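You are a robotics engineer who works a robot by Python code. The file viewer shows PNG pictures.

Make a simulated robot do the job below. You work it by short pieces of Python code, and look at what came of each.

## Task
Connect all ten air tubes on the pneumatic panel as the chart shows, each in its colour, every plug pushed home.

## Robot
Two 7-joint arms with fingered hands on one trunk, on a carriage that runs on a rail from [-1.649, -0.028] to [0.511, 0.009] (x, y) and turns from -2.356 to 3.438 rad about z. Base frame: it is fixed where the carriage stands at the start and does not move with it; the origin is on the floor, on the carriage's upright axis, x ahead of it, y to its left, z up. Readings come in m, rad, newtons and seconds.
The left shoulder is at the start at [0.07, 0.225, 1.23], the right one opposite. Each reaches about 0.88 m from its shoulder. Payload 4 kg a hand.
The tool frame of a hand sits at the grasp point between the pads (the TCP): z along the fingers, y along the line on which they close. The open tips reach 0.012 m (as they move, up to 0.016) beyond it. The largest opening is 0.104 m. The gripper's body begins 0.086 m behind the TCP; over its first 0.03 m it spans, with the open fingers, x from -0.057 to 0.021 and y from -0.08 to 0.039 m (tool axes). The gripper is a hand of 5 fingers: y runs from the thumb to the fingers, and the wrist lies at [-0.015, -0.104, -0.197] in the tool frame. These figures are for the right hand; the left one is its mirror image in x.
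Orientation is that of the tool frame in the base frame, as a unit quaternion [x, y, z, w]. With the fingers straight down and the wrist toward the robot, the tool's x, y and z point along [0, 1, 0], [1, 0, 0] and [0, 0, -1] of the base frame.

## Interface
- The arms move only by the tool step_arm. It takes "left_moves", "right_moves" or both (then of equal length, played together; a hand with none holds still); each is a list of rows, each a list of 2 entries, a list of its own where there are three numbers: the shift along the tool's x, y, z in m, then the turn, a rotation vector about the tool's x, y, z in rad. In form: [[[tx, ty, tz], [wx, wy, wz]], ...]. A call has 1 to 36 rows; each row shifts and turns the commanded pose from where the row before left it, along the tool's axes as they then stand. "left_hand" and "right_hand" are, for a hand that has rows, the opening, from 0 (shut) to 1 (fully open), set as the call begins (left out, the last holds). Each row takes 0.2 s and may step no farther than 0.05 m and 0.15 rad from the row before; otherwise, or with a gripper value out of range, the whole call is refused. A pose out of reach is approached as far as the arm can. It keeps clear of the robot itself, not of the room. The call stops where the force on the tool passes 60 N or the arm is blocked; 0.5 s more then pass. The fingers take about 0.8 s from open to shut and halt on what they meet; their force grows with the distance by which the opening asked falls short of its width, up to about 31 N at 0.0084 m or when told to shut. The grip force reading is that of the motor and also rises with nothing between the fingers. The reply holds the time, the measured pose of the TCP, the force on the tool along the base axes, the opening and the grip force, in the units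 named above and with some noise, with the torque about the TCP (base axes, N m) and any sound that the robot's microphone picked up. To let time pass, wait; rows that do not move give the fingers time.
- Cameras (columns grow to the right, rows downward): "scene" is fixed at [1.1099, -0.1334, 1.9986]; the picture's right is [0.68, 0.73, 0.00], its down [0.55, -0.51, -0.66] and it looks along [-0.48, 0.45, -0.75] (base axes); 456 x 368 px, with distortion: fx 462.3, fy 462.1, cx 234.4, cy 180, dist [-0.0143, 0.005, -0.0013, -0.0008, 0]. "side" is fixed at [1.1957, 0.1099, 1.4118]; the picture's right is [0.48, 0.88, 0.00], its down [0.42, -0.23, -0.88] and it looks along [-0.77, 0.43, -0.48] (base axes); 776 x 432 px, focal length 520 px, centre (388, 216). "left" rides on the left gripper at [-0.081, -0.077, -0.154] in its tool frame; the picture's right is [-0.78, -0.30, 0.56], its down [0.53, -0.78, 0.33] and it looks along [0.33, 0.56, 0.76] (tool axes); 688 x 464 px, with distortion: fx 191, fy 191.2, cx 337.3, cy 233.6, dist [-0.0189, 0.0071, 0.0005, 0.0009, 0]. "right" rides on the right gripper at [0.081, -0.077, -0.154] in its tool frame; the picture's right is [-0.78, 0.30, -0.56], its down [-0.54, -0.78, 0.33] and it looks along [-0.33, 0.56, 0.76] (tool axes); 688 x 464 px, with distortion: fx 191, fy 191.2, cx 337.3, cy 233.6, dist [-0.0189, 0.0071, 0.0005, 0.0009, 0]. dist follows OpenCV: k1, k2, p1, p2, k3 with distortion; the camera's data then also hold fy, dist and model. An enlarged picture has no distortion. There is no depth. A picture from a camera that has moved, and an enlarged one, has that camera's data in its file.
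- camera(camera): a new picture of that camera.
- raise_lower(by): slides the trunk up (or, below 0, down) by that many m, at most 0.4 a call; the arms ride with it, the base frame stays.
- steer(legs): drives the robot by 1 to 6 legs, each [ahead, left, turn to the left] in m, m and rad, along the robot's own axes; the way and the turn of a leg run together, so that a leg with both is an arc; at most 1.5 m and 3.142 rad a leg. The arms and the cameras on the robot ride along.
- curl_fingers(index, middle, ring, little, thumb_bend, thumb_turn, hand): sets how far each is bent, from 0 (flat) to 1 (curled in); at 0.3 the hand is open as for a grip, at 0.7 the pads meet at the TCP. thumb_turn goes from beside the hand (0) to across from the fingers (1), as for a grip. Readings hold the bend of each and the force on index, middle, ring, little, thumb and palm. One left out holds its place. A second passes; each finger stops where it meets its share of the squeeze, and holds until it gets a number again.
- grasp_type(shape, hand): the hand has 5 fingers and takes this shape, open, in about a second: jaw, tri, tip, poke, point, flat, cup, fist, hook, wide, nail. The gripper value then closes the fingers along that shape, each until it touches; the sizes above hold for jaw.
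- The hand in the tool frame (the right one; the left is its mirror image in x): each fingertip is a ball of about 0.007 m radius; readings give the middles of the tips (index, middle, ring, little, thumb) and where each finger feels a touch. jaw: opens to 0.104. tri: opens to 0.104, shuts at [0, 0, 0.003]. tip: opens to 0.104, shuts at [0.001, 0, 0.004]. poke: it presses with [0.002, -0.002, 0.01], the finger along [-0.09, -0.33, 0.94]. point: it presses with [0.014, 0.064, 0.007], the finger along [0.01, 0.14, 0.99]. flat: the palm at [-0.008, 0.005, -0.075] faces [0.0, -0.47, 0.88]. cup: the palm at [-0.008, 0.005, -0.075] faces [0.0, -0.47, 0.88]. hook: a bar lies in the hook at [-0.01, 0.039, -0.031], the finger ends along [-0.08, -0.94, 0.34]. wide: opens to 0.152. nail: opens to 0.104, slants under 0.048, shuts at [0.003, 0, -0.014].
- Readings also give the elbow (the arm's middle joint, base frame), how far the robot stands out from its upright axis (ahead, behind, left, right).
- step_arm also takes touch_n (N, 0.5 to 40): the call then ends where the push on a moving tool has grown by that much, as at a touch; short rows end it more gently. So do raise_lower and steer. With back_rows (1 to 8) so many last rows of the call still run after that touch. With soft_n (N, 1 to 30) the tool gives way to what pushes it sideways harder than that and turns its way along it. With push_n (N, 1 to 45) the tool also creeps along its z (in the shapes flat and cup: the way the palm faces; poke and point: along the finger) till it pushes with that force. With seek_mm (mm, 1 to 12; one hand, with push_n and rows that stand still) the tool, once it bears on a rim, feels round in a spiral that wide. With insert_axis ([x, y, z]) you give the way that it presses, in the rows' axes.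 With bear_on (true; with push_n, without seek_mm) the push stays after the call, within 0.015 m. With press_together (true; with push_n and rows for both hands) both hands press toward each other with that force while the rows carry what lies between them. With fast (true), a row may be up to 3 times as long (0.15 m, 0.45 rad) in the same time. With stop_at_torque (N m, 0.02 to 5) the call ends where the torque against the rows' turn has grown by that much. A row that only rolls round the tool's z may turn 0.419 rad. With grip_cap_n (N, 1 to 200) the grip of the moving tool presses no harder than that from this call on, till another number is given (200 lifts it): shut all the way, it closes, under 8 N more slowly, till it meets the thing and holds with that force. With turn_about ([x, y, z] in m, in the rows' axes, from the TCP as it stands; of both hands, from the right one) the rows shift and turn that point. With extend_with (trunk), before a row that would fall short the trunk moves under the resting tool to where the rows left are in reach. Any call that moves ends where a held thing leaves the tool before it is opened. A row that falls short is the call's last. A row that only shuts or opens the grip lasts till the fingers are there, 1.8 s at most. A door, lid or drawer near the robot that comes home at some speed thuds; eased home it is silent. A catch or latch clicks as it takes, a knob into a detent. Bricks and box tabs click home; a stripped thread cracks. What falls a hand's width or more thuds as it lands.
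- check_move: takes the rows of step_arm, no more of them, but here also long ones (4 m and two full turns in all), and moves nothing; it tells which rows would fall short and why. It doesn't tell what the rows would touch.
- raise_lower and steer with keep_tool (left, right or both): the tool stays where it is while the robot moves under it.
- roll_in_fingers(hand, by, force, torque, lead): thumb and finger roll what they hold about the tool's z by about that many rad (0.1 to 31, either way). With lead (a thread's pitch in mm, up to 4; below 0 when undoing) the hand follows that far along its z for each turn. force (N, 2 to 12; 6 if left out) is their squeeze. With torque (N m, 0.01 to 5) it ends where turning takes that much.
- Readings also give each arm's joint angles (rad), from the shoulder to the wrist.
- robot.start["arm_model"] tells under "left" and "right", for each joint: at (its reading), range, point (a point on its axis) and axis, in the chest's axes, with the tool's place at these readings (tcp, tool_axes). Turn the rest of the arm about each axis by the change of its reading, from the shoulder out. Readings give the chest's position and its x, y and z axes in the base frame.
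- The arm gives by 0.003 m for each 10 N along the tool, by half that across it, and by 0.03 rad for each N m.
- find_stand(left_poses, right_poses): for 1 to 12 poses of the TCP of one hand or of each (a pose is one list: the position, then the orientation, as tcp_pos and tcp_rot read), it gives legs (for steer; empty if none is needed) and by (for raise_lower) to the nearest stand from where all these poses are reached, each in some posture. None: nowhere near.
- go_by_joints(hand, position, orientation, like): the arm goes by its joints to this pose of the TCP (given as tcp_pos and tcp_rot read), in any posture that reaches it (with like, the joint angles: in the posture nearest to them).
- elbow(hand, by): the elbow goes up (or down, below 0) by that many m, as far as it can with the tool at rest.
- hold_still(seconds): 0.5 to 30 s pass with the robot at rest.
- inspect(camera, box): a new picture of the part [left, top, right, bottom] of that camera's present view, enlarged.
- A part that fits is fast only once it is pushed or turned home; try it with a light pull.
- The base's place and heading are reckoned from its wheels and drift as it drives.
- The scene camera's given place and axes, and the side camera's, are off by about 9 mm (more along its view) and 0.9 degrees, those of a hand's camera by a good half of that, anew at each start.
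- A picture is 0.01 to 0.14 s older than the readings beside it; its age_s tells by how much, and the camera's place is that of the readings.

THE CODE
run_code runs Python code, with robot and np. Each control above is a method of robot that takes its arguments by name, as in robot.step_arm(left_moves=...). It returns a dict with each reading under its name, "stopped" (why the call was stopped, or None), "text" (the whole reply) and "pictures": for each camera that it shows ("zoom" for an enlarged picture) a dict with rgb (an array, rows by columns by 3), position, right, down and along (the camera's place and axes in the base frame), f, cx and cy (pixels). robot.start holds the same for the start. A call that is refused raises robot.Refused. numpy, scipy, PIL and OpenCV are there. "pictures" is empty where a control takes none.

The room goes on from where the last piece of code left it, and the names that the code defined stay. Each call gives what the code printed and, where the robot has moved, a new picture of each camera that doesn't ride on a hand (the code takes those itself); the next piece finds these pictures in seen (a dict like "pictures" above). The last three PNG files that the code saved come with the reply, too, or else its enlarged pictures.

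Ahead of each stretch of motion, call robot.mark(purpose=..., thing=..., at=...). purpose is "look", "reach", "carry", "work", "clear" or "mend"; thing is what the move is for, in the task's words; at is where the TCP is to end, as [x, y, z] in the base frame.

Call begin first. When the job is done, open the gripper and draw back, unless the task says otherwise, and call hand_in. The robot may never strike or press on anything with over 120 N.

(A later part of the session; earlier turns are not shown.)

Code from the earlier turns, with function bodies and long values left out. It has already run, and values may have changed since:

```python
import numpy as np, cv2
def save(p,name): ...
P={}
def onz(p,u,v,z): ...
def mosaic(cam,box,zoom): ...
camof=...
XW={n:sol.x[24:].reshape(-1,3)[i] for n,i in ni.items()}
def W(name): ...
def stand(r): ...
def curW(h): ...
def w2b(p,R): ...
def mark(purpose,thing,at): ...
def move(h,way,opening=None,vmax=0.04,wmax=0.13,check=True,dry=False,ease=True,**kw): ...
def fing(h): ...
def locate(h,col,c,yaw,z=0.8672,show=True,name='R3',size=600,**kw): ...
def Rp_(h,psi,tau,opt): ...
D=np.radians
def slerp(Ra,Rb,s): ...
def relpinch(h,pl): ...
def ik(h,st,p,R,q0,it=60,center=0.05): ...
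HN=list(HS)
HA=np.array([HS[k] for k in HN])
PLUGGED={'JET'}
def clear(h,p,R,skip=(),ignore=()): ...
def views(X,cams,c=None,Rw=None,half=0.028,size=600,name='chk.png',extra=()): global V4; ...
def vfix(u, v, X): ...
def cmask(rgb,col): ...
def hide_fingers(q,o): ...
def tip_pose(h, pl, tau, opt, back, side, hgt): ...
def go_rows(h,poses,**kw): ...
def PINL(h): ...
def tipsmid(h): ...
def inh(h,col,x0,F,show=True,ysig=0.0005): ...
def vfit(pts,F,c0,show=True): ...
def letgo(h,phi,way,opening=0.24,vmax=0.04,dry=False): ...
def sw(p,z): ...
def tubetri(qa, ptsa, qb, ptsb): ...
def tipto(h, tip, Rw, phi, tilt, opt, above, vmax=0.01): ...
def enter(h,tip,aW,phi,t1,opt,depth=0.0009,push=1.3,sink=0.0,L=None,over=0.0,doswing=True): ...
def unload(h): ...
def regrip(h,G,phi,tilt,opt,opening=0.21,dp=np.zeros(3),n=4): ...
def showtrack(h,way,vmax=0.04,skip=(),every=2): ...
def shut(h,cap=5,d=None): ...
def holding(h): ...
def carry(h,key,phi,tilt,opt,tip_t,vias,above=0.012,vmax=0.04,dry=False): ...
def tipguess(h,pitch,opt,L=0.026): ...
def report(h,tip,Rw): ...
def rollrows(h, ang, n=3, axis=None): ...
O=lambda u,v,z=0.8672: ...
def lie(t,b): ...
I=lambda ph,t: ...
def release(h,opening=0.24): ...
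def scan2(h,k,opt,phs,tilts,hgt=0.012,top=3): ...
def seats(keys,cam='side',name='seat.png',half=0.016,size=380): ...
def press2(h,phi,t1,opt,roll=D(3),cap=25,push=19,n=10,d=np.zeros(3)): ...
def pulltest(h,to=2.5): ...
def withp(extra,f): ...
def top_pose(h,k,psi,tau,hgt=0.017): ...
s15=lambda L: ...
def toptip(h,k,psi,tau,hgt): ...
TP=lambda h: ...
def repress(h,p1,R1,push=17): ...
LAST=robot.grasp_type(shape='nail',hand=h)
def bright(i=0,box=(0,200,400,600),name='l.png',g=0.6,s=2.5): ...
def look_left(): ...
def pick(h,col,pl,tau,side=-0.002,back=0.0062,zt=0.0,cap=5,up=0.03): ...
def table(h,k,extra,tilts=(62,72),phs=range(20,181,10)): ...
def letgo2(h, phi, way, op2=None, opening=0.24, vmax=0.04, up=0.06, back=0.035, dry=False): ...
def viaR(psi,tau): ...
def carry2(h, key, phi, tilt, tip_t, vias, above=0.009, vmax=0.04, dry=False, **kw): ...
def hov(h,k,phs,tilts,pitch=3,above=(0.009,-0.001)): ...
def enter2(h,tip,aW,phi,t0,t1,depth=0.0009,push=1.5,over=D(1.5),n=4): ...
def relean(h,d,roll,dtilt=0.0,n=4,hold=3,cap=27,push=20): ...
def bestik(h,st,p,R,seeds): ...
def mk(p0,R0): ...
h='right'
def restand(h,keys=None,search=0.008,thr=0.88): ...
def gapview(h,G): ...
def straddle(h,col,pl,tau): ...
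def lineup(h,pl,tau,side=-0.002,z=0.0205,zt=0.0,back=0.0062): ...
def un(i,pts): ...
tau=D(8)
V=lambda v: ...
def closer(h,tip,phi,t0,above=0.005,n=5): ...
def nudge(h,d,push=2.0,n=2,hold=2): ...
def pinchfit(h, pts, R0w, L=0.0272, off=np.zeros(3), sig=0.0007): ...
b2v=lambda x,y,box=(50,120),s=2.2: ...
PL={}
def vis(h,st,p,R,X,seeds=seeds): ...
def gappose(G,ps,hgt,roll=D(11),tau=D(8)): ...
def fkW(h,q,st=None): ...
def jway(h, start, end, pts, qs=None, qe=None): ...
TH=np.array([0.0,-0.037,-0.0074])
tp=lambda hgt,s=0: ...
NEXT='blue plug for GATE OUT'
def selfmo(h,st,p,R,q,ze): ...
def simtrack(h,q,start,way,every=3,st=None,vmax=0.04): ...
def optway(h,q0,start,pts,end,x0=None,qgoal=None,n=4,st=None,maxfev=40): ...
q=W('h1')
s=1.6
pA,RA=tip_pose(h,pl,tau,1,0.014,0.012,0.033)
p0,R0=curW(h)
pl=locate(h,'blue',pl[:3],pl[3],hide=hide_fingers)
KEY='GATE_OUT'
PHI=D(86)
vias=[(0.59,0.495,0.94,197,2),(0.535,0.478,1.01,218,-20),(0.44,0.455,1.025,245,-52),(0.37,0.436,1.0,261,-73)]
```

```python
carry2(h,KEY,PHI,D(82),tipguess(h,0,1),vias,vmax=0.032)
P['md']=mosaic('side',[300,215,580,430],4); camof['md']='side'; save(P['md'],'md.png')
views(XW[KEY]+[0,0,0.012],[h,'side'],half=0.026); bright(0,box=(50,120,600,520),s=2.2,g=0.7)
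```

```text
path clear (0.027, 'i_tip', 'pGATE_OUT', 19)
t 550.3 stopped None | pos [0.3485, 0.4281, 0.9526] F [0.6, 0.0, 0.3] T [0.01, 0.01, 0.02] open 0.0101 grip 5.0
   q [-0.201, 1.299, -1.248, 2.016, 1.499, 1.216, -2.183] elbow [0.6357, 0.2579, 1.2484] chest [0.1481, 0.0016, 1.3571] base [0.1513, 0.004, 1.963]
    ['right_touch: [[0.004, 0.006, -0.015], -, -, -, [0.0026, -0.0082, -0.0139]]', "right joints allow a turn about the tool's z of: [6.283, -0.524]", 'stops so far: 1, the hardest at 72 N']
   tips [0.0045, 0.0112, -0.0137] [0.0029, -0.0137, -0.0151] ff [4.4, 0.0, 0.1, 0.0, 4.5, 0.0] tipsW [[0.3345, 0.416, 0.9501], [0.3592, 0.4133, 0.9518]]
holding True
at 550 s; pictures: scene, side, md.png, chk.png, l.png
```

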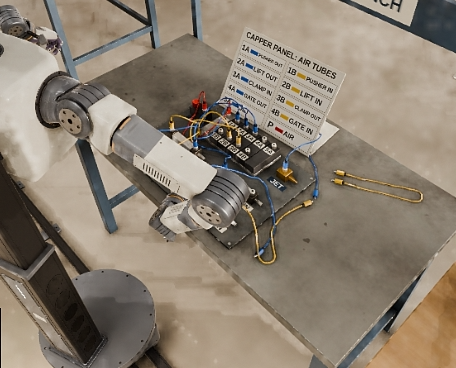

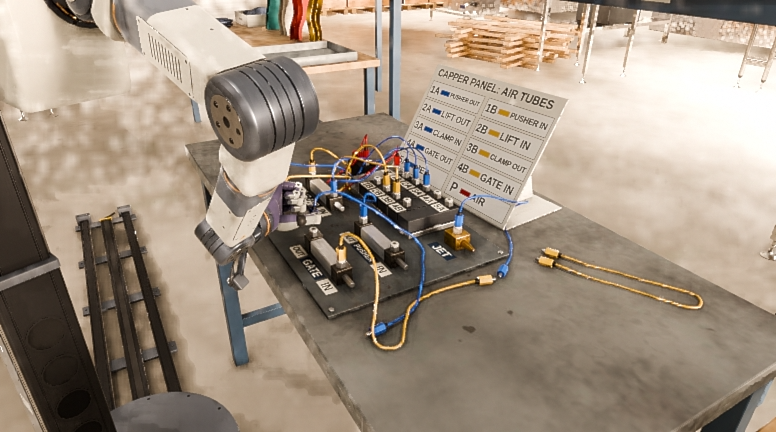

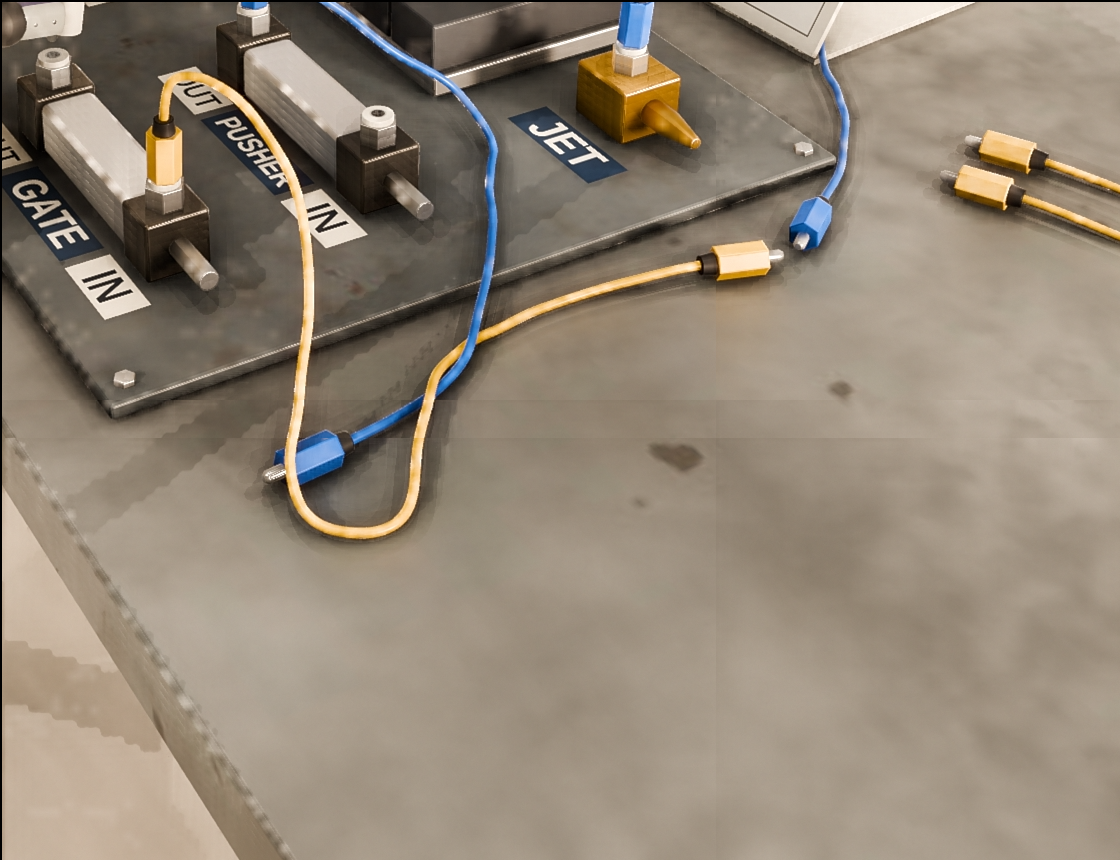

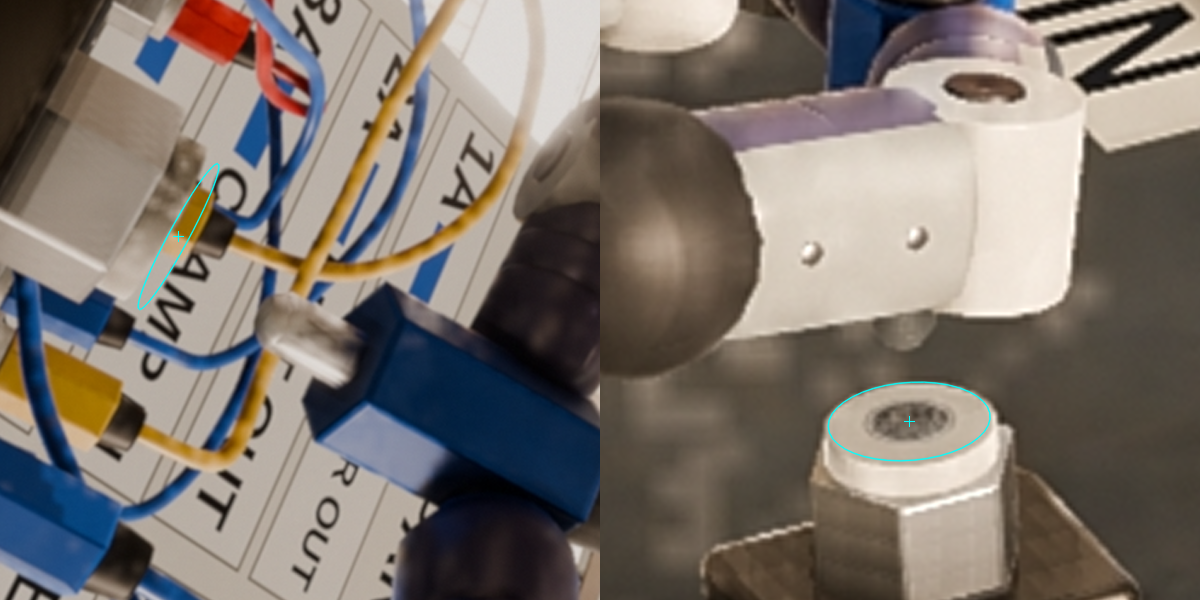

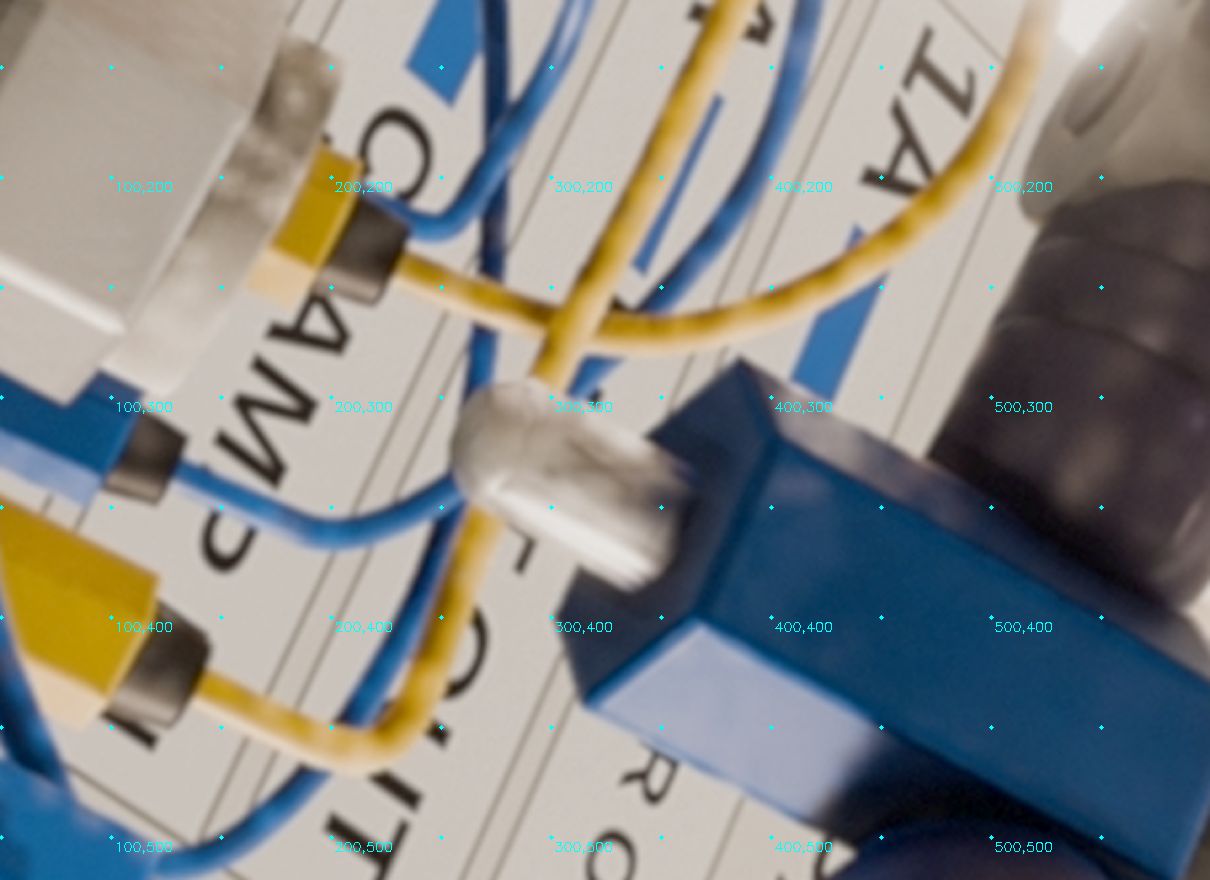

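```python
vfix(*b2v(255,230),XW[KEY]); vfix(909,421,XW[KEY])
pts=[('front',)+b2v(*w) for w in [(742,358),(780,437),(697,620),(587,708),(560,610),(650,437)]]+[('rear',586,521),('tip',)+b2v(459,418),('tip',903,350)]
p,R=curW(h); c0=p+R@tipguess(h,3,1,0.005)
cW,Rw,tip=vfit(pts,R@Rp_(h,0,D(3),1).T,c0); report(h,tip,Rw); scan2(h,KEY,1,[86],[86,89,92])
```

```text
res [[0.2, -0.7], [-0.1, -0.3], [-0.2, 0.2], [-0.4, 0.3], [-0.2, 0.1], [-0.5, -0.2], [0.6, 0.1], [0.3, 0.1], [-0.2, -1.0]]
tip-port [ 3.6 -1.4 10.3] a [ 0.045 -0.112 -0.993] lean 6.9
L 0.0276 pinch off axis [-0.0011  0.0027 -0.0004] a_t [ 0.998 -0.055  0.033] pitch 1.9 corner in tool [-0.06 -0.96  0.29]
GATE_OUT 86 86 [(17.7, 't_ip', 'GATE'), (30.8, 'cam', 'table'), (42.4, 't_meta', 'panel')]
GATE_OUT 86 89 [(17.2, 't_ip', 'GATE'), (26.8, 'cam', 'table'), (39.1, 't_meta', 'panel')]
GATE_OUT 86 92 [(16.6, 't_ip', 'GATE'), (22.5, 'cam', 'table'), (35.8, 't_meta', 'panel')]
at 550 s; pictures: chk.png
```

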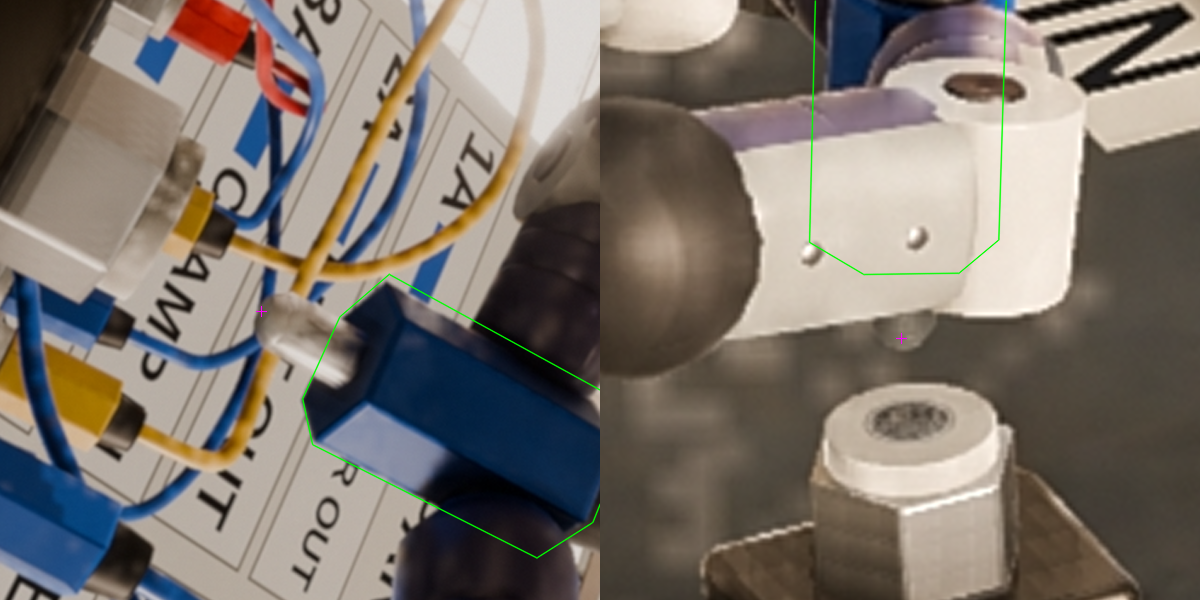

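```python
enter2(h,tip-[0,0,0.0003],Rw[:,0],PHI,D(88),D(88),depth=0.0018,push=1.5,over=0.0)
views(XW[KEY]+[0,0,0.012],[h,'side'],half=0.026)
```

```text
clear (0.0226, 'cam', 'table')
t 551.4 stopped None | pos [0.3431, 0.4247, 0.9424] F [-0.3, 0.2, 0.5] T [-0.03, 0.0, 0.03] open 0.0101 grip 4.4
   q [-0.202, 1.206, -1.246, 1.918, 1.417, 1.283, -2.222] elbow [0.6271, 0.2507, 1.2187] chest [0.1481, 0.0016, 1.3571] base [0.1513, 0.004, 1.963]
    ['right_touch: [[0.0037, 0.0064, -0.0158], -, -, -, [0.0027, -0.0076, -0.0142]]', "right joints allow a turn about the tool's z of: [6.283, -0.524]", 'stops so far: 1, the hardest at 72 N']
clear (0.0242, 'cam', 'table')
t 552.5 stopped None | pos [0.3457, 0.427, 0.9422] F [-0.3, 0.0, 2.4] T [-0.02, 0.01, -0.02] open 0.0101 grip 5.3
   q [-0.204, 1.208, -1.246, 1.915, 1.417, 1.285, -2.218] elbow [0.6271, 0.2507, 1.2187] chest [0.148, 0.0015, 1.3571] base [0.1513, 0.004, 1.963]
    ['right_touch: [[0.0044, 0.0053, -0.0153], -, -, -, [0.0031, -0.0091, -0.0141]]', "right joints allow a turn about the tool's z of: [6.283, -0.524]", 'stops so far: 1, the hardest at 72 N']
   tips [0.0045, 0.0112, -0.0137] [0.0023, -0.0138, -0.015] ff [4.4, 0.1, 0.1, 0.0, 4.0, 0.0] tipsW [[0.3315, 0.4154, 0.9382], [0.3564, 0.4123, 0.9404]]
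pinch rel port [-0.0018  0.0035  0.0254]
at 553 s; pictures: scene, side, chk.png
```

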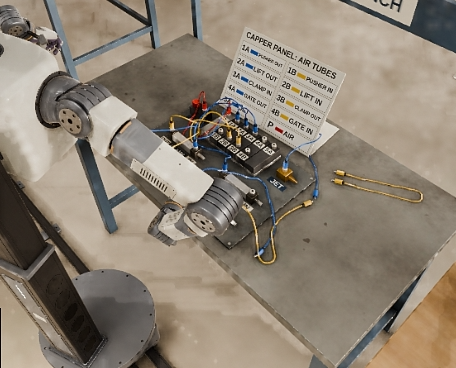

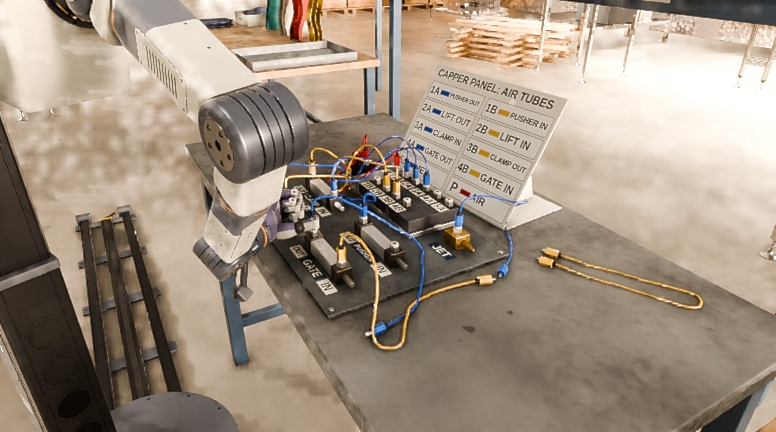

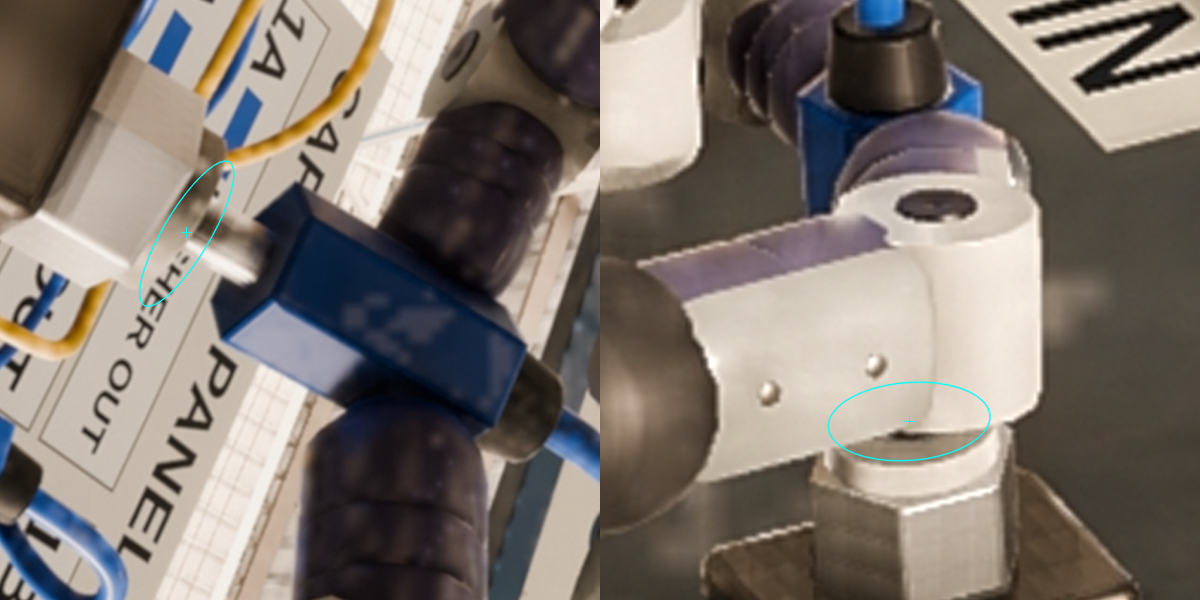

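```python
snap=press2(h,PHI,D(88),1,roll=D(5),d=np.array([0.0004,0.0,0])); print(snap)
views(XW[KEY]+[0,0,0.012],[h,'side'],half=0.026)
```

```text
clear at home (0.0165, 't_ip', 'GATE')
t 554.7 stopped None | pos [0.3466, 0.4257, 0.931] F [0.2, -0.5, 16.4] T [-0.23, 0.04, 0.02] open 0.0076 grip 25.4
   q [-0.199, 1.161, -1.246, 1.831, 1.36, 1.325, -2.093] elbow [0.6197, 0.2436, 1.2057] chest [0.1464, 0.0016, 1.3574] base [0.1513, 0.004, 1.963]
    ['right_touch: [[0.0029, 0.0068, -0.015], -, -, -, [0.0015, -0.0071, -0.015]]', "right joints allow a turn about the tool's z of: [6.283, -0.698]", 'heard: snap', 'stops so far: 1, the hardest at 72 N']
   tips [0.0028, 0.0094, -0.0135] [0.0006, -0.0118, -0.016] ff [19.5, 0.0, 0.0, 0.0, 19.4, 0.1] tipsW [[0.3341, 0.4142, 0.9295], [0.3552, 0.4103, 0.9298]]
moved [  0.9  -1.3 -11.2]
True
at 555 s; pictures: scene, side, chk.png
```

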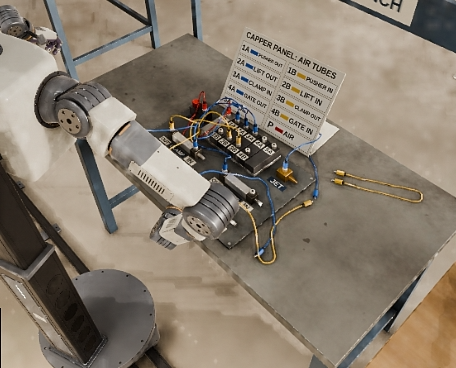

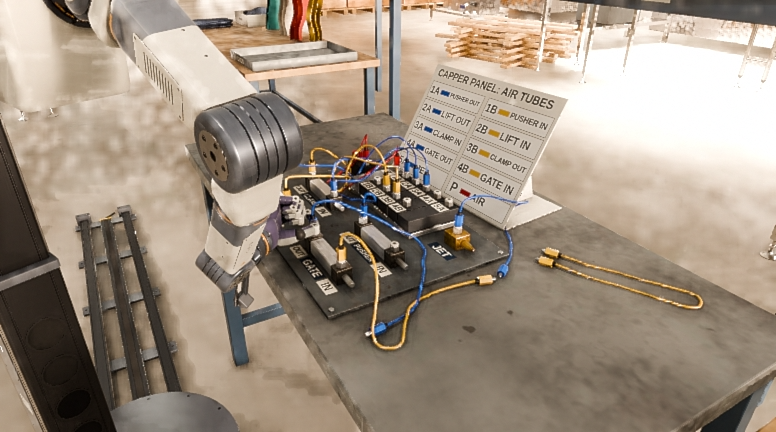

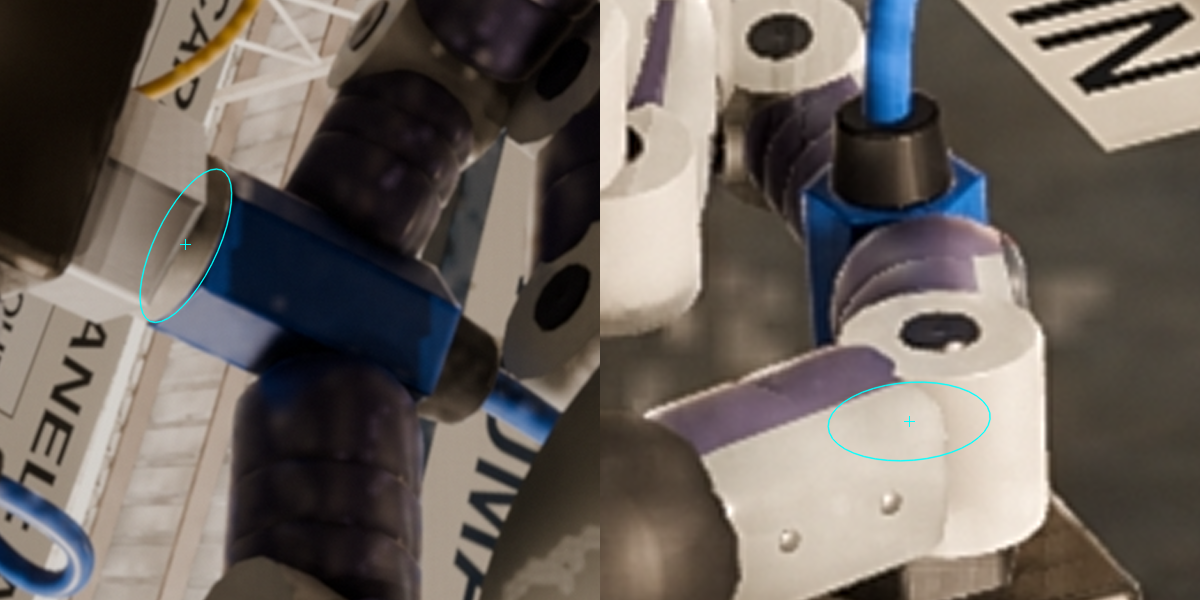

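```python
print(pulltest(h,3.5)); PLUGGED.add(KEY)
P['md']=mosaic('side',[300,170,560,370],5); camof['md']='side'; save(P['md'],'md.png')
P['ms']=mosaic('scene',[200,135,345,275],8); camof['ms']='scene'; save(P['ms'],'ms.png')
```

```text
t 555.8 stopped None | pos [0.3477, 0.4256, 0.9328] F [-2.4, 0.9, 0.2] T [0.04, -0.01, -0.05] open 0.0076 grip 24.5
   q [-0.204, 1.171, -1.246, 1.848, 1.367, 1.321, -2.105] elbow [0.6215, 0.2436, 1.2103] chest [0.1476, 0.0015, 1.3582] base [0.1513, 0.004, 1.963]
    ['right_touch: [[0.0026, 0.006, -0.0152], -, -, -, [0.0027, -0.0068, -0.0152]]', "right joints allow a turn about the tool's z of: [6.283, -0.698]", 'stops so far: 1, the hardest at 72 N']
moved [ 1.1 -0.1  1.8]
t 556.5 stopped None | pos [0.3476, 0.4261, 0.9344] F [-2.4, 0.5, -4.6] T [0.11, -0.02, -0.07] open 0.0075 grip 25.1
   q [-0.206, 1.173, -1.244, 1.852, 1.365, 1.323, -2.108] elbow [0.6218, 0.248, 1.2089] chest [0.148, 0.002, 1.3582] base [0.1513, 0.004, 1.963]
    ['right_touch: [[0.0032, 0.0059, -0.0153], -, -, -, [0.0034, -0.0063, -0.0144]]', "right joints allow a turn about the tool's z of: [6.283, -0.698]", 'stops so far: 1, the hardest at 72 N']
moved [-0.1  0.5  1.6]
True
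at 557 s; pictures: scene, side, md.png, ms.png
```

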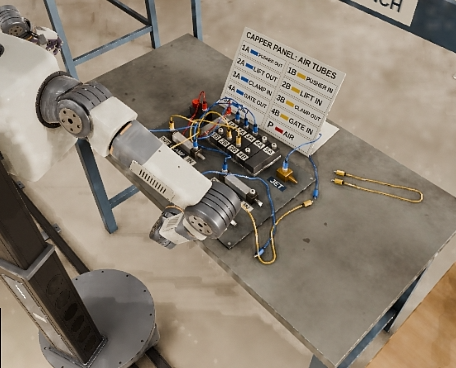

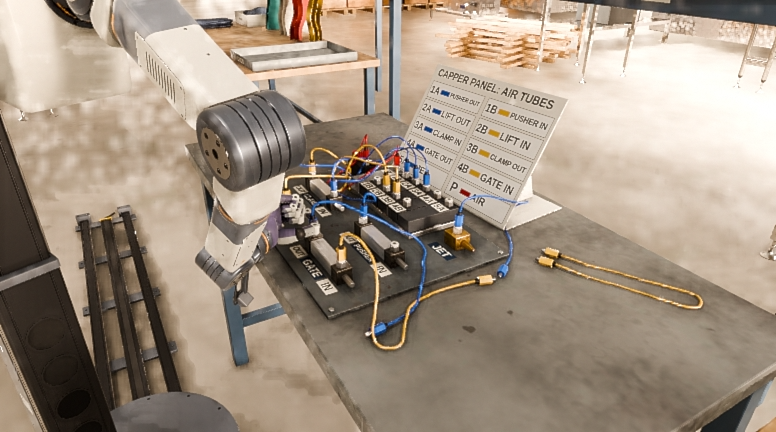

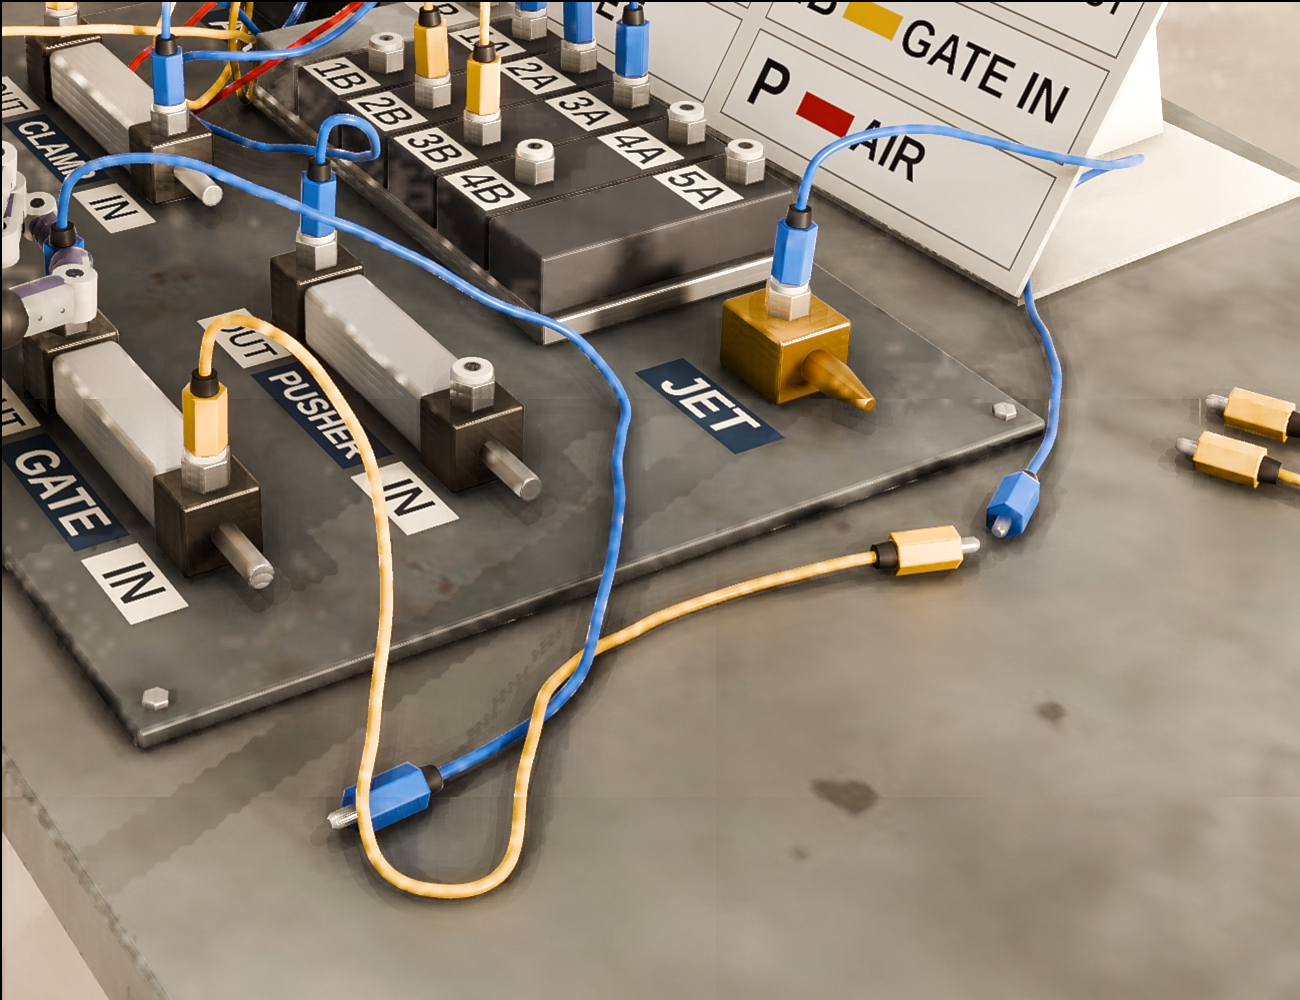

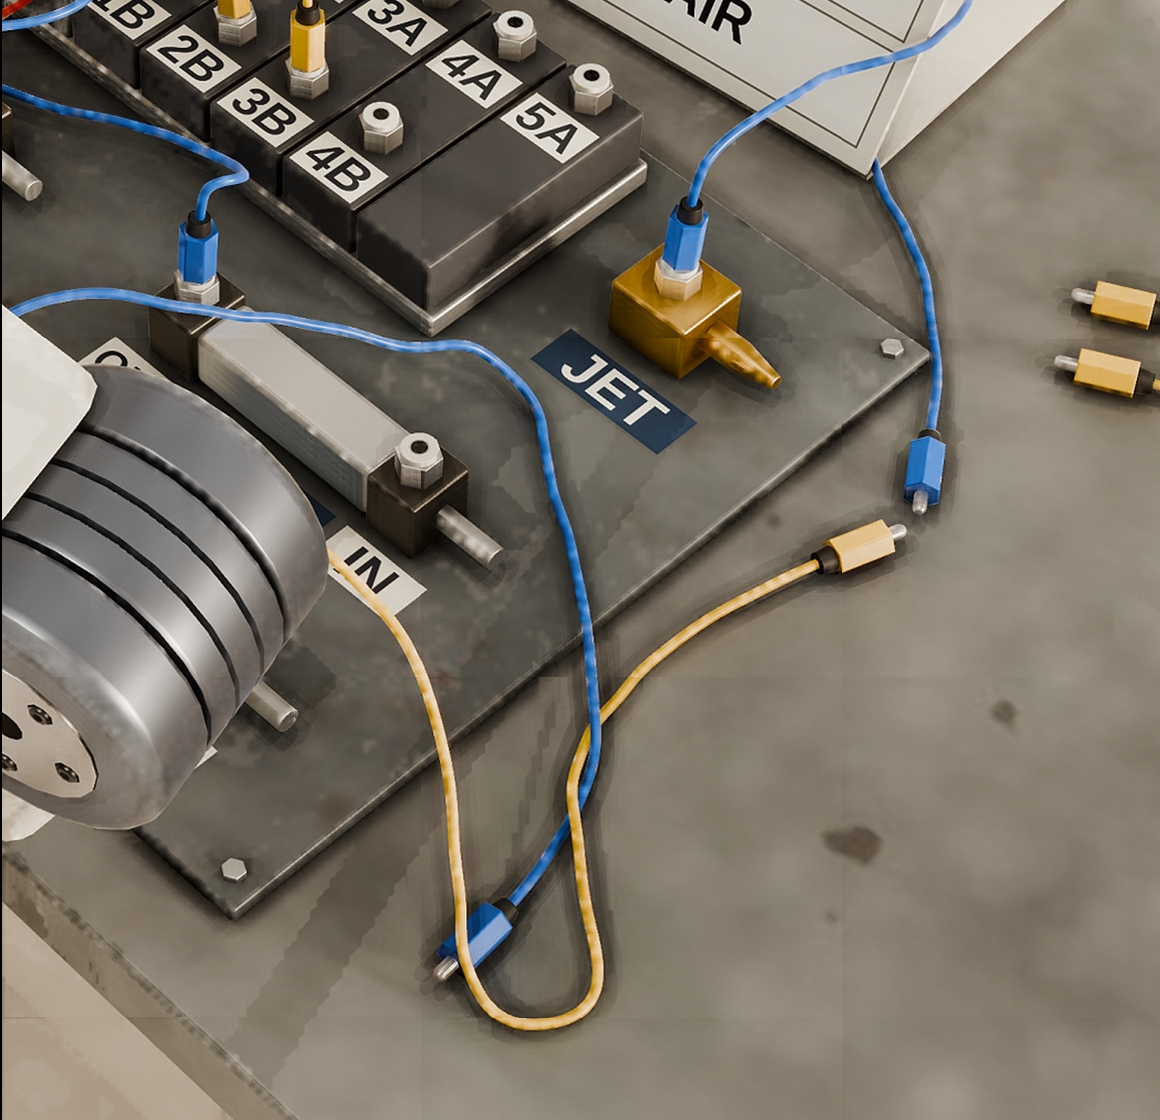

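```python
q=W('ms'); q2=W('md')
PL['yA2']=np.r_[lie(onz(q,907,530,0.8672),onz(q,818,565,0.8672)),0,0]; PL['bA1']=np.r_[lie(onz(q,437,977,0.8672),onz(q,514,902,0.8672)),0,0]; PL['bB2']=np.r_[lie(onz(q,919,514,0.8672),onz(q,932,430,0.8672)),0,0]
for k in ('yA2','bA1','bB2'): print(k,PL[k][:3].round(4),np.degrees(PL[k][3]).round(1))
print('side',lie(onz(q2,980,545,0.8672),onz(q2,873,558,0.8672)))
print('panel edge',onz(q,930,356,0.868),onz(q,235,905,0.868),onz(q,700,538,0.868))
pl=PL['yA2']
import itertools
sds=[[0.3,1.5,-1.5,1.2,a,b,c] for a in (-2,-0.7,0.7,2) for b in (-0.8,0.8) for c in (-2,0,2)]
for ps in (np.degrees(pl[3]),105,125):
    pp=np.r_[pl[:3],D(ps)]; p,R=tip_pose(h,pp,tau,1,0.006,0,0.007); print('psi',round(ps),clear(h,p,R,ignore=('table',)))
    sol=[]
    for sd in sds:
        qq,e,m,pts=ik(h,stand(LAST),*w2b(p,R),sd,it=40)
        if e<0.002 and not any(np.abs(qq-s[0]).max()<0.5 for s in sol): sol.append((qq,m,pts[3]))
    for s in sol: print('   ',s[0].round(2),round(s[1],2),s[2].round(2))
print([(n,x.round(4).tolist()) for n,x in zip(HN,HA) if n[0] in 'it' and n!='table'])
```

```text
yA2 [0.5957 0.6423 0.8672] 73.0
bA1 [0.6217 0.4072 0.8672] -84.8
bB2 [0.5868 0.6906 0.8672] -55.6
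side [0.5948 0.6419 0.8672 1.2726]
panel edge [0.5484 0.7372 0.868 ] [0.5533 0.3522 0.868 ] [0.5503 0.5991 0.868 ]
psi 73 (-0.0068, 't_ip', 'panel')
    [ 0.65  1.07 -1.17  1.07 -2.33  1.37 -0.65] 0.53 [0.56 0.37 1.22]
    [ 0.5   1.03 -0.89  1.07  0.68 -1.43  2.42] 0.58 [0.55 0.35 1.2 ]
    [ 0.86  1.1  -1.54  1.07  0.97 -1.29  2.56] 0.44 [0.55 0.38 1.25]
    [ 0.46  0.23  0.81  1.07  2.32  1.37 -1.58] 0.54 [0.36 0.33 1.07]
psi 105 (-0.0059, 't_ip', 'panel')
    [ 0.43  1.22 -1.06  1.3  -2.54  1.06 -0.92] 0.33 [0.6  0.33 1.24]
    [ 0.32  1.19 -0.88  1.3   0.56 -1.09  2.17] 0.83 [0.6  0.32 1.23]
    [ 0.67  1.25 -1.39  1.3   0.67 -1.01  2.3 ] 0.7 [0.59 0.35 1.26]
    [ 0.24  0.25  0.76  1.29  2.69  1.15 -2.1 ] 0.17 [0.38 0.27 1.04]
psi 125 (0.0004, 't_ip', 'panel')
    [ 0.51  1.32 -1.28  1.34 -2.61  0.76 -1.03] 0.26 [0.61 0.33 1.27]
    [ 0.31  1.3  -1.01  1.34  0.51 -0.79  2.04] 0.96 [0.61 0.31 1.26]
    [ 0.89  1.32 -1.78  1.34  0.56 -0.71  2.24] 0.76 [0.6  0.35 1.29]
    [ 0.3   0.16  1.    1.34  2.86  0.99 -2.72] 0.0 [0.36 0.28 1.04]
[('i_tip', [0.004, 0.008, -0.014, 0.007]), ('i_dip', [0.004, 0.022, -0.019, 0.0095]), ('i_mid', [0.0045, 0.029, -0.03, 0.008]), ('i_pip', [0.005, 0.036, -0.04, 0.01]), ('i_prox', [0.006, 0.031, -0.06, 0.009]), ('i_mcp', [0.008, 0.025, -0.078, 0.012]), ('t_tip', [0.002, -0.017, -0.015, 0.008]), ('t_dist', [0.0015, -0.029, -0.018, 0.0085]), ('t_ip', [0.001, -0.041, -0.022, 0.013]), ('t_mcp', [0.0, -0.04, -0.05, 0.011]), ('t_meta', [0.005, -0.035, -0.075, 0.018]), ('t_base', [0.003, -0.03, -0.1, 0.021])]
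at 557 s; pictures: none, as the robot has not moved
```

```python
pl=PL['yA2'].copy(); a=np.array([np.cos(pl[3]),np.sin(pl[3]),0]); R=Rp_(h,pl[3]+D(6),tau,1); yv=Rp_(h,pl[3],tau,1)[:,1]
G=np.r_[(pl[:3]-0.025*a-0.0125*yv)[:2],0.86]; Rd=R.copy()
tp=lambda hgt,s=0:(G+[0,0,hgt]+s*yv-Rd@TH,Rd)
NEXT='yellow plug for 4B'
p0,R0=curW(h); b=np.array([np.cos(PHI),np.sin(PHI),0]); s0=(p0-0.035*b+[0,0,0.06],R0)
pts_=[(0.385,0.425,1.035),(0.45,0.49,1.055),(0.52,0.555,1.04),(0.585,0.60,0.985)]
way=jway(h,s0,tp(0.06),pts_,qe=[0.65,1.07,-1.17,1.07,-2.33,1.37,-0.65])+[tp(0.03)]
letgo2(h,PHI,way,dry=True)
```

```text
q0 [-0.31  1.29 -1.24  2.08  1.36  1.39 -2.24] q1 [ 0.74  1.31 -1.31  1.37 -2.27  1.36 -0.65] 0.0 0.6
[0.385 0.425 1.035] psi 146.0 a_z -63.0 y_z 10.0
[0.45  0.49  1.055] psi 145.0 a_z -59.0 y_z -12.0
[0.52  0.555 1.04 ] psi 112.0 a_z -59.0 y_z -31.0
[0.585 0.6   0.985] psi 82.0 a_z -33.0 y_z -23.0
path clear (-0.0107, 'cam', 'GATE', 10)
37 rows; check: right hand would fall short: row 14, 15, 16, 17, 18, 19, 20, 21, 22 (row 14: joint 6 at its end (1 is at the shoulder); short by 0.009 m and 0.07 rad; another posture of the arm reaches the last pose; with extend_with the robot looks for a place from which the rows are in reach)
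right fingertips at the last pose, as now bent (base frame): [[0.625, 0.612, 0.911], [0.61, 0.598, 0.954], [0.605, 0.581, 0.957], [0.601, 0.569, 0.962], [0.604, 0.616, 0.913]]
0 [0.345 0.415 0.945] (0.0304, 't_ip', 'GATE') [-0.25  1.19 -1.23  1.89  1.36  1.33 -2.14] 0.0 0.62 [0.63 0.24 1.22]
2 [0.343 0.393 0.991] (0.0696, 'cam', 'table') [-0.29  1.4  -1.26  2.1   1.34  1.24 -2.28] 0.0 0.41 [0.64 0.26 1.28]
4 [0.349 0.397 1.011] (0.0445, 'cam', 'table') [-0.26  1.44 -1.27  1.99  1.09  1.32 -2.08] 0.0 0.52 [0.64 0.27 1.29]
6 [0.364 0.408 1.024] (0.0152, 'cam', 'table') [-0.21  1.41 -1.24  1.79  0.86  1.48 -1.85] 0.0 0.52 [0.64 0.27 1.29]
8 [0.382 0.423 1.034] (-0.0102, 'cam', 'panel') [-0.16  1.34 -1.18  1.55  0.66  1.69 -1.65] 0.0 0.32 [0.64 0.27 1.26]
10 [0.401 0.44  1.042] (-0.0107, 'cam', 'GATE') [-0.08  1.32 -1.1   1.35  0.45  1.81 -1.48] 0.0 0.2 [0.63 0.27 1.26]
12 [0.422 0.462 1.05 ] (0.0116, 'cam', 'panel') [ 0.05  1.26 -1.02  1.11  0.21  1.97 -1.32] 0.0 0.04 [0.62 0.29 1.24]
14 [0.444 0.485 1.055] (0.0315, 'cam', 'panel') [ 0.21  1.32 -1.09  1.04  0.05  2.01 -1.32] 0.042 0.0 [0.62 0.3  1.26]
16 [0.466 0.506 1.054] (0.0628, 'cam', 'table') [ 0.95  1.33 -1.89  0.98 -0.07  2.01 -1.45] 0.059 0.0 [0.6  0.35 1.3 ]
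18 [0.489 0.528 1.049] (0.0931, 'cam', 'table') [ 1.41  1.18 -2.57  0.86 -0.07  2.01 -1.68] 0.062 0.0 [0.57 0.39 1.32]
20 [0.511 0.548 1.043] (0.1184, 'i_dip', 'pPUSHER_IN') [ 1.43  1.1  -2.57  0.72 -0.28  2.01 -1.76] 0.059 0.0 [0.55 0.41 1.32]
22 [0.533 0.565 1.034] (0.1256, 't_ip', 'pJET') [ 1.4   1.02 -2.57  0.53 -0.43  2.01 -1.84] 0.041 0.0 [0.52 0.43 1.31]
24 [0.555 0.581 1.018] (0.1194, 't_ip', 'pJET') [ 1.28  0.91 -2.57  0.24 -0.49  2.01 -1.92] 0.019 0.0 [0.5  0.44 1.28]
26 [0.575 0.594 0.999] (0.1118, 't_ip', 'pJET') [ 1.22  0.87 -2.35  0.12 -0.78  1.9  -1.92] 0.002 0.09 [0.48 0.44 1.27]
28 [0.588 0.602 0.98 ] (0.1044, 't_ip', 'pJET') [ 1.45  1.1  -2.22  0.71 -1.18  1.59 -1.56] 0.0 0.35 [0.54 0.42 1.33]
30 [0.6   0.609 0.964] (0.1009, 't_ip', 'pJET') [ 1.46  1.24 -2.08  1.01 -1.51  1.44 -1.25] 0.0 0.48 [0.57 0.39 1.33]
32 [0.609 0.614 0.946] (0.0911, 't_ip', 'jet') [ 1.37  1.31 -1.97  1.23 -1.81  1.34 -0.95] 0.0 0.6 [0.59 0.37 1.33]
34 [0.613 0.616 0.917] (0.0608, 't_ip', 'panel') [ 1.21  1.31 -1.9   1.36 -2.11  1.27 -0.61] 0.0 0.67 [0.59 0.36 1.31]
36 [0.613 0.616 0.883] (0.0275, 't_ip', 'panel') [ 1.06  1.25 -1.82  1.29 -2.15  1.21 -0.56] 0.0 0.71 [0.58 0.37 1.29]
at 557 s; pictures: scene, side
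```

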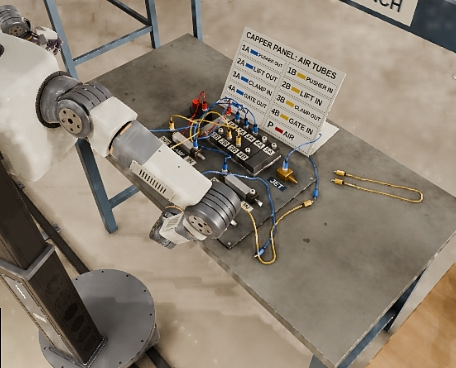

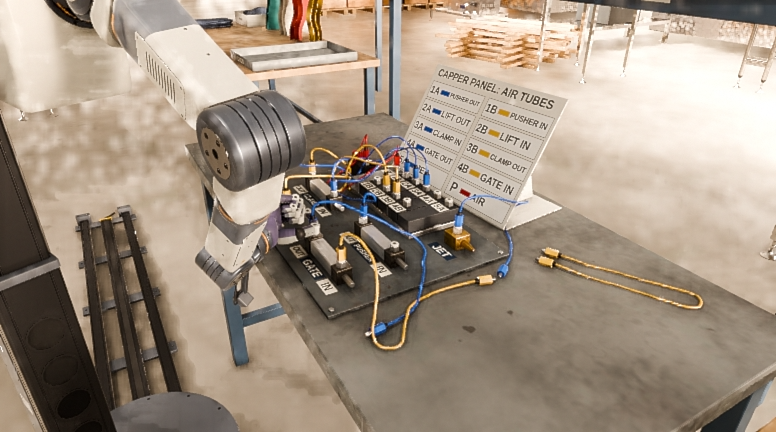

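```python
vs=[(0.385,0.43,1.04,290,-74),(0.45,0.495,1.06,322,-56),(0.52,0.555,1.045,360,-34),(0.585,0.60,0.985,405,-8)]
way=[V(v) for v in vs]+[tp(0.06),tp(0.03)]
letgo2(h,PHI,way,dry=True)
```

```text
path clear (0.0275, 't_ip', 'panel', 30)
31 rows; check: every row is in reach
right fingertips at the last pose, as now bent (base frame): [[0.625, 0.613, 0.897], [0.61, 0.598, 0.94], [0.605, 0.581, 0.944], [0.601, 0.569, 0.948], [0.603, 0.617, 0.899]]
0 [0.345 0.415 0.945] (0.0305, 't_ip', 'GATE') [-0.25  1.19 -1.23  1.89  1.36  1.33 -2.14] 0.0 0.62 [0.63 0.24 1.22]
2 [0.343 0.393 0.989] (0.0688, 'cam', 'table') [-0.29  1.39 -1.26  2.1   1.34  1.24 -2.27] 0.0 0.41 [0.64 0.26 1.28]
4 [0.368 0.414 1.029] (0.0871, 't_ip', 'pGATE_IN') [-0.22  1.7  -1.28  2.17  1.23  1.13 -1.9 ] 0.0 0.35 [0.64 0.29 1.38]
6 [0.4   0.444 1.047] (0.0969, 't_ip', 'pGATE_IN') [-0.14  1.88 -1.24  2.04  0.94  1.05 -1.39] 0.0 0.47 [0.63 0.29 1.44]
8 [0.426 0.471 1.056] (0.114, 'i_dip', 'pGATE_IN') [-0.12  1.94 -1.11  1.86  0.58  1.07 -0.95] 0.0 0.63 [0.62 0.29 1.46]
10 [0.45  0.495 1.06 ] (0.1193, 'i_dip', 'pGATE_IN') [-0.15  1.89 -0.9   1.62  0.2   1.22 -0.57] 0.0 0.68 [0.62 0.3  1.45]
12 [0.475 0.517 1.058] (0.1281, 'i_dip', 'pGATE_IN') [-0.18  1.76 -0.61  1.41 -0.21  1.4  -0.3 ] 0.0 0.6 [0.63 0.3  1.41]
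14 [0.498 0.538 1.052] (0.142, 'i_tip', 'pPUSHER_IN') [ 0.03  1.39 -0.22  1.19 -0.92  1.84  0.01] 0.0 0.17 [0.63 0.3  1.29]
16 [0.52  0.555 1.045] (0.1328, 't_ip', 'pJET') [ 0.8   1.32 -1.    0.99 -1.1   2.   -0.15] 0.0 0.0 [0.6  0.35 1.3 ]
18 [0.541 0.57  1.034] (0.1238, 't_ip', 'pJET') [ 1.05  1.27 -1.29  0.94 -1.29  2.   -0.33] 0.0 0.01 [0.58 0.37 1.3 ]
20 [0.56  0.584 1.017] (0.1126, 't_ip', 'pJET') [ 1.14  1.23 -1.42  0.94 -1.48  1.95 -0.47] 0.0 0.06 [0.57 0.38 1.3 ]
22 [0.577 0.595 0.996] (0.101, 't_ip', 'pJET') [ 1.17  1.21 -1.53  1.01 -1.65  1.85 -0.56] 0.0 0.15 [0.57 0.39 1.3 ]
24 [0.592 0.604 0.975] (0.0934, 't_ip', 'pJET') [ 1.17  1.23 -1.6   1.13 -1.8   1.72 -0.61] 0.0 0.29 [0.58 0.38 1.31]
26 [0.605 0.612 0.953] (0.0891, 't_ip', 'jet') [ 1.12  1.29 -1.63  1.26 -1.97  1.54 -0.64] 0.0 0.47 [0.59 0.37 1.31]
28 [0.613 0.616 0.918] (0.0611, 't_ip', 'panel') [ 1.01  1.32 -1.64  1.36 -2.17  1.33 -0.61] 0.0 0.68 [0.6  0.36 1.3 ]
30 [0.613 0.616 0.883] (0.0275, 't_ip', 'panel') [ 0.92  1.26 -1.62  1.29 -2.2   1.25 -0.59] 0.0 0.66 [0.59 0.36 1.28]
at 557 s; pictures: scene, side
```

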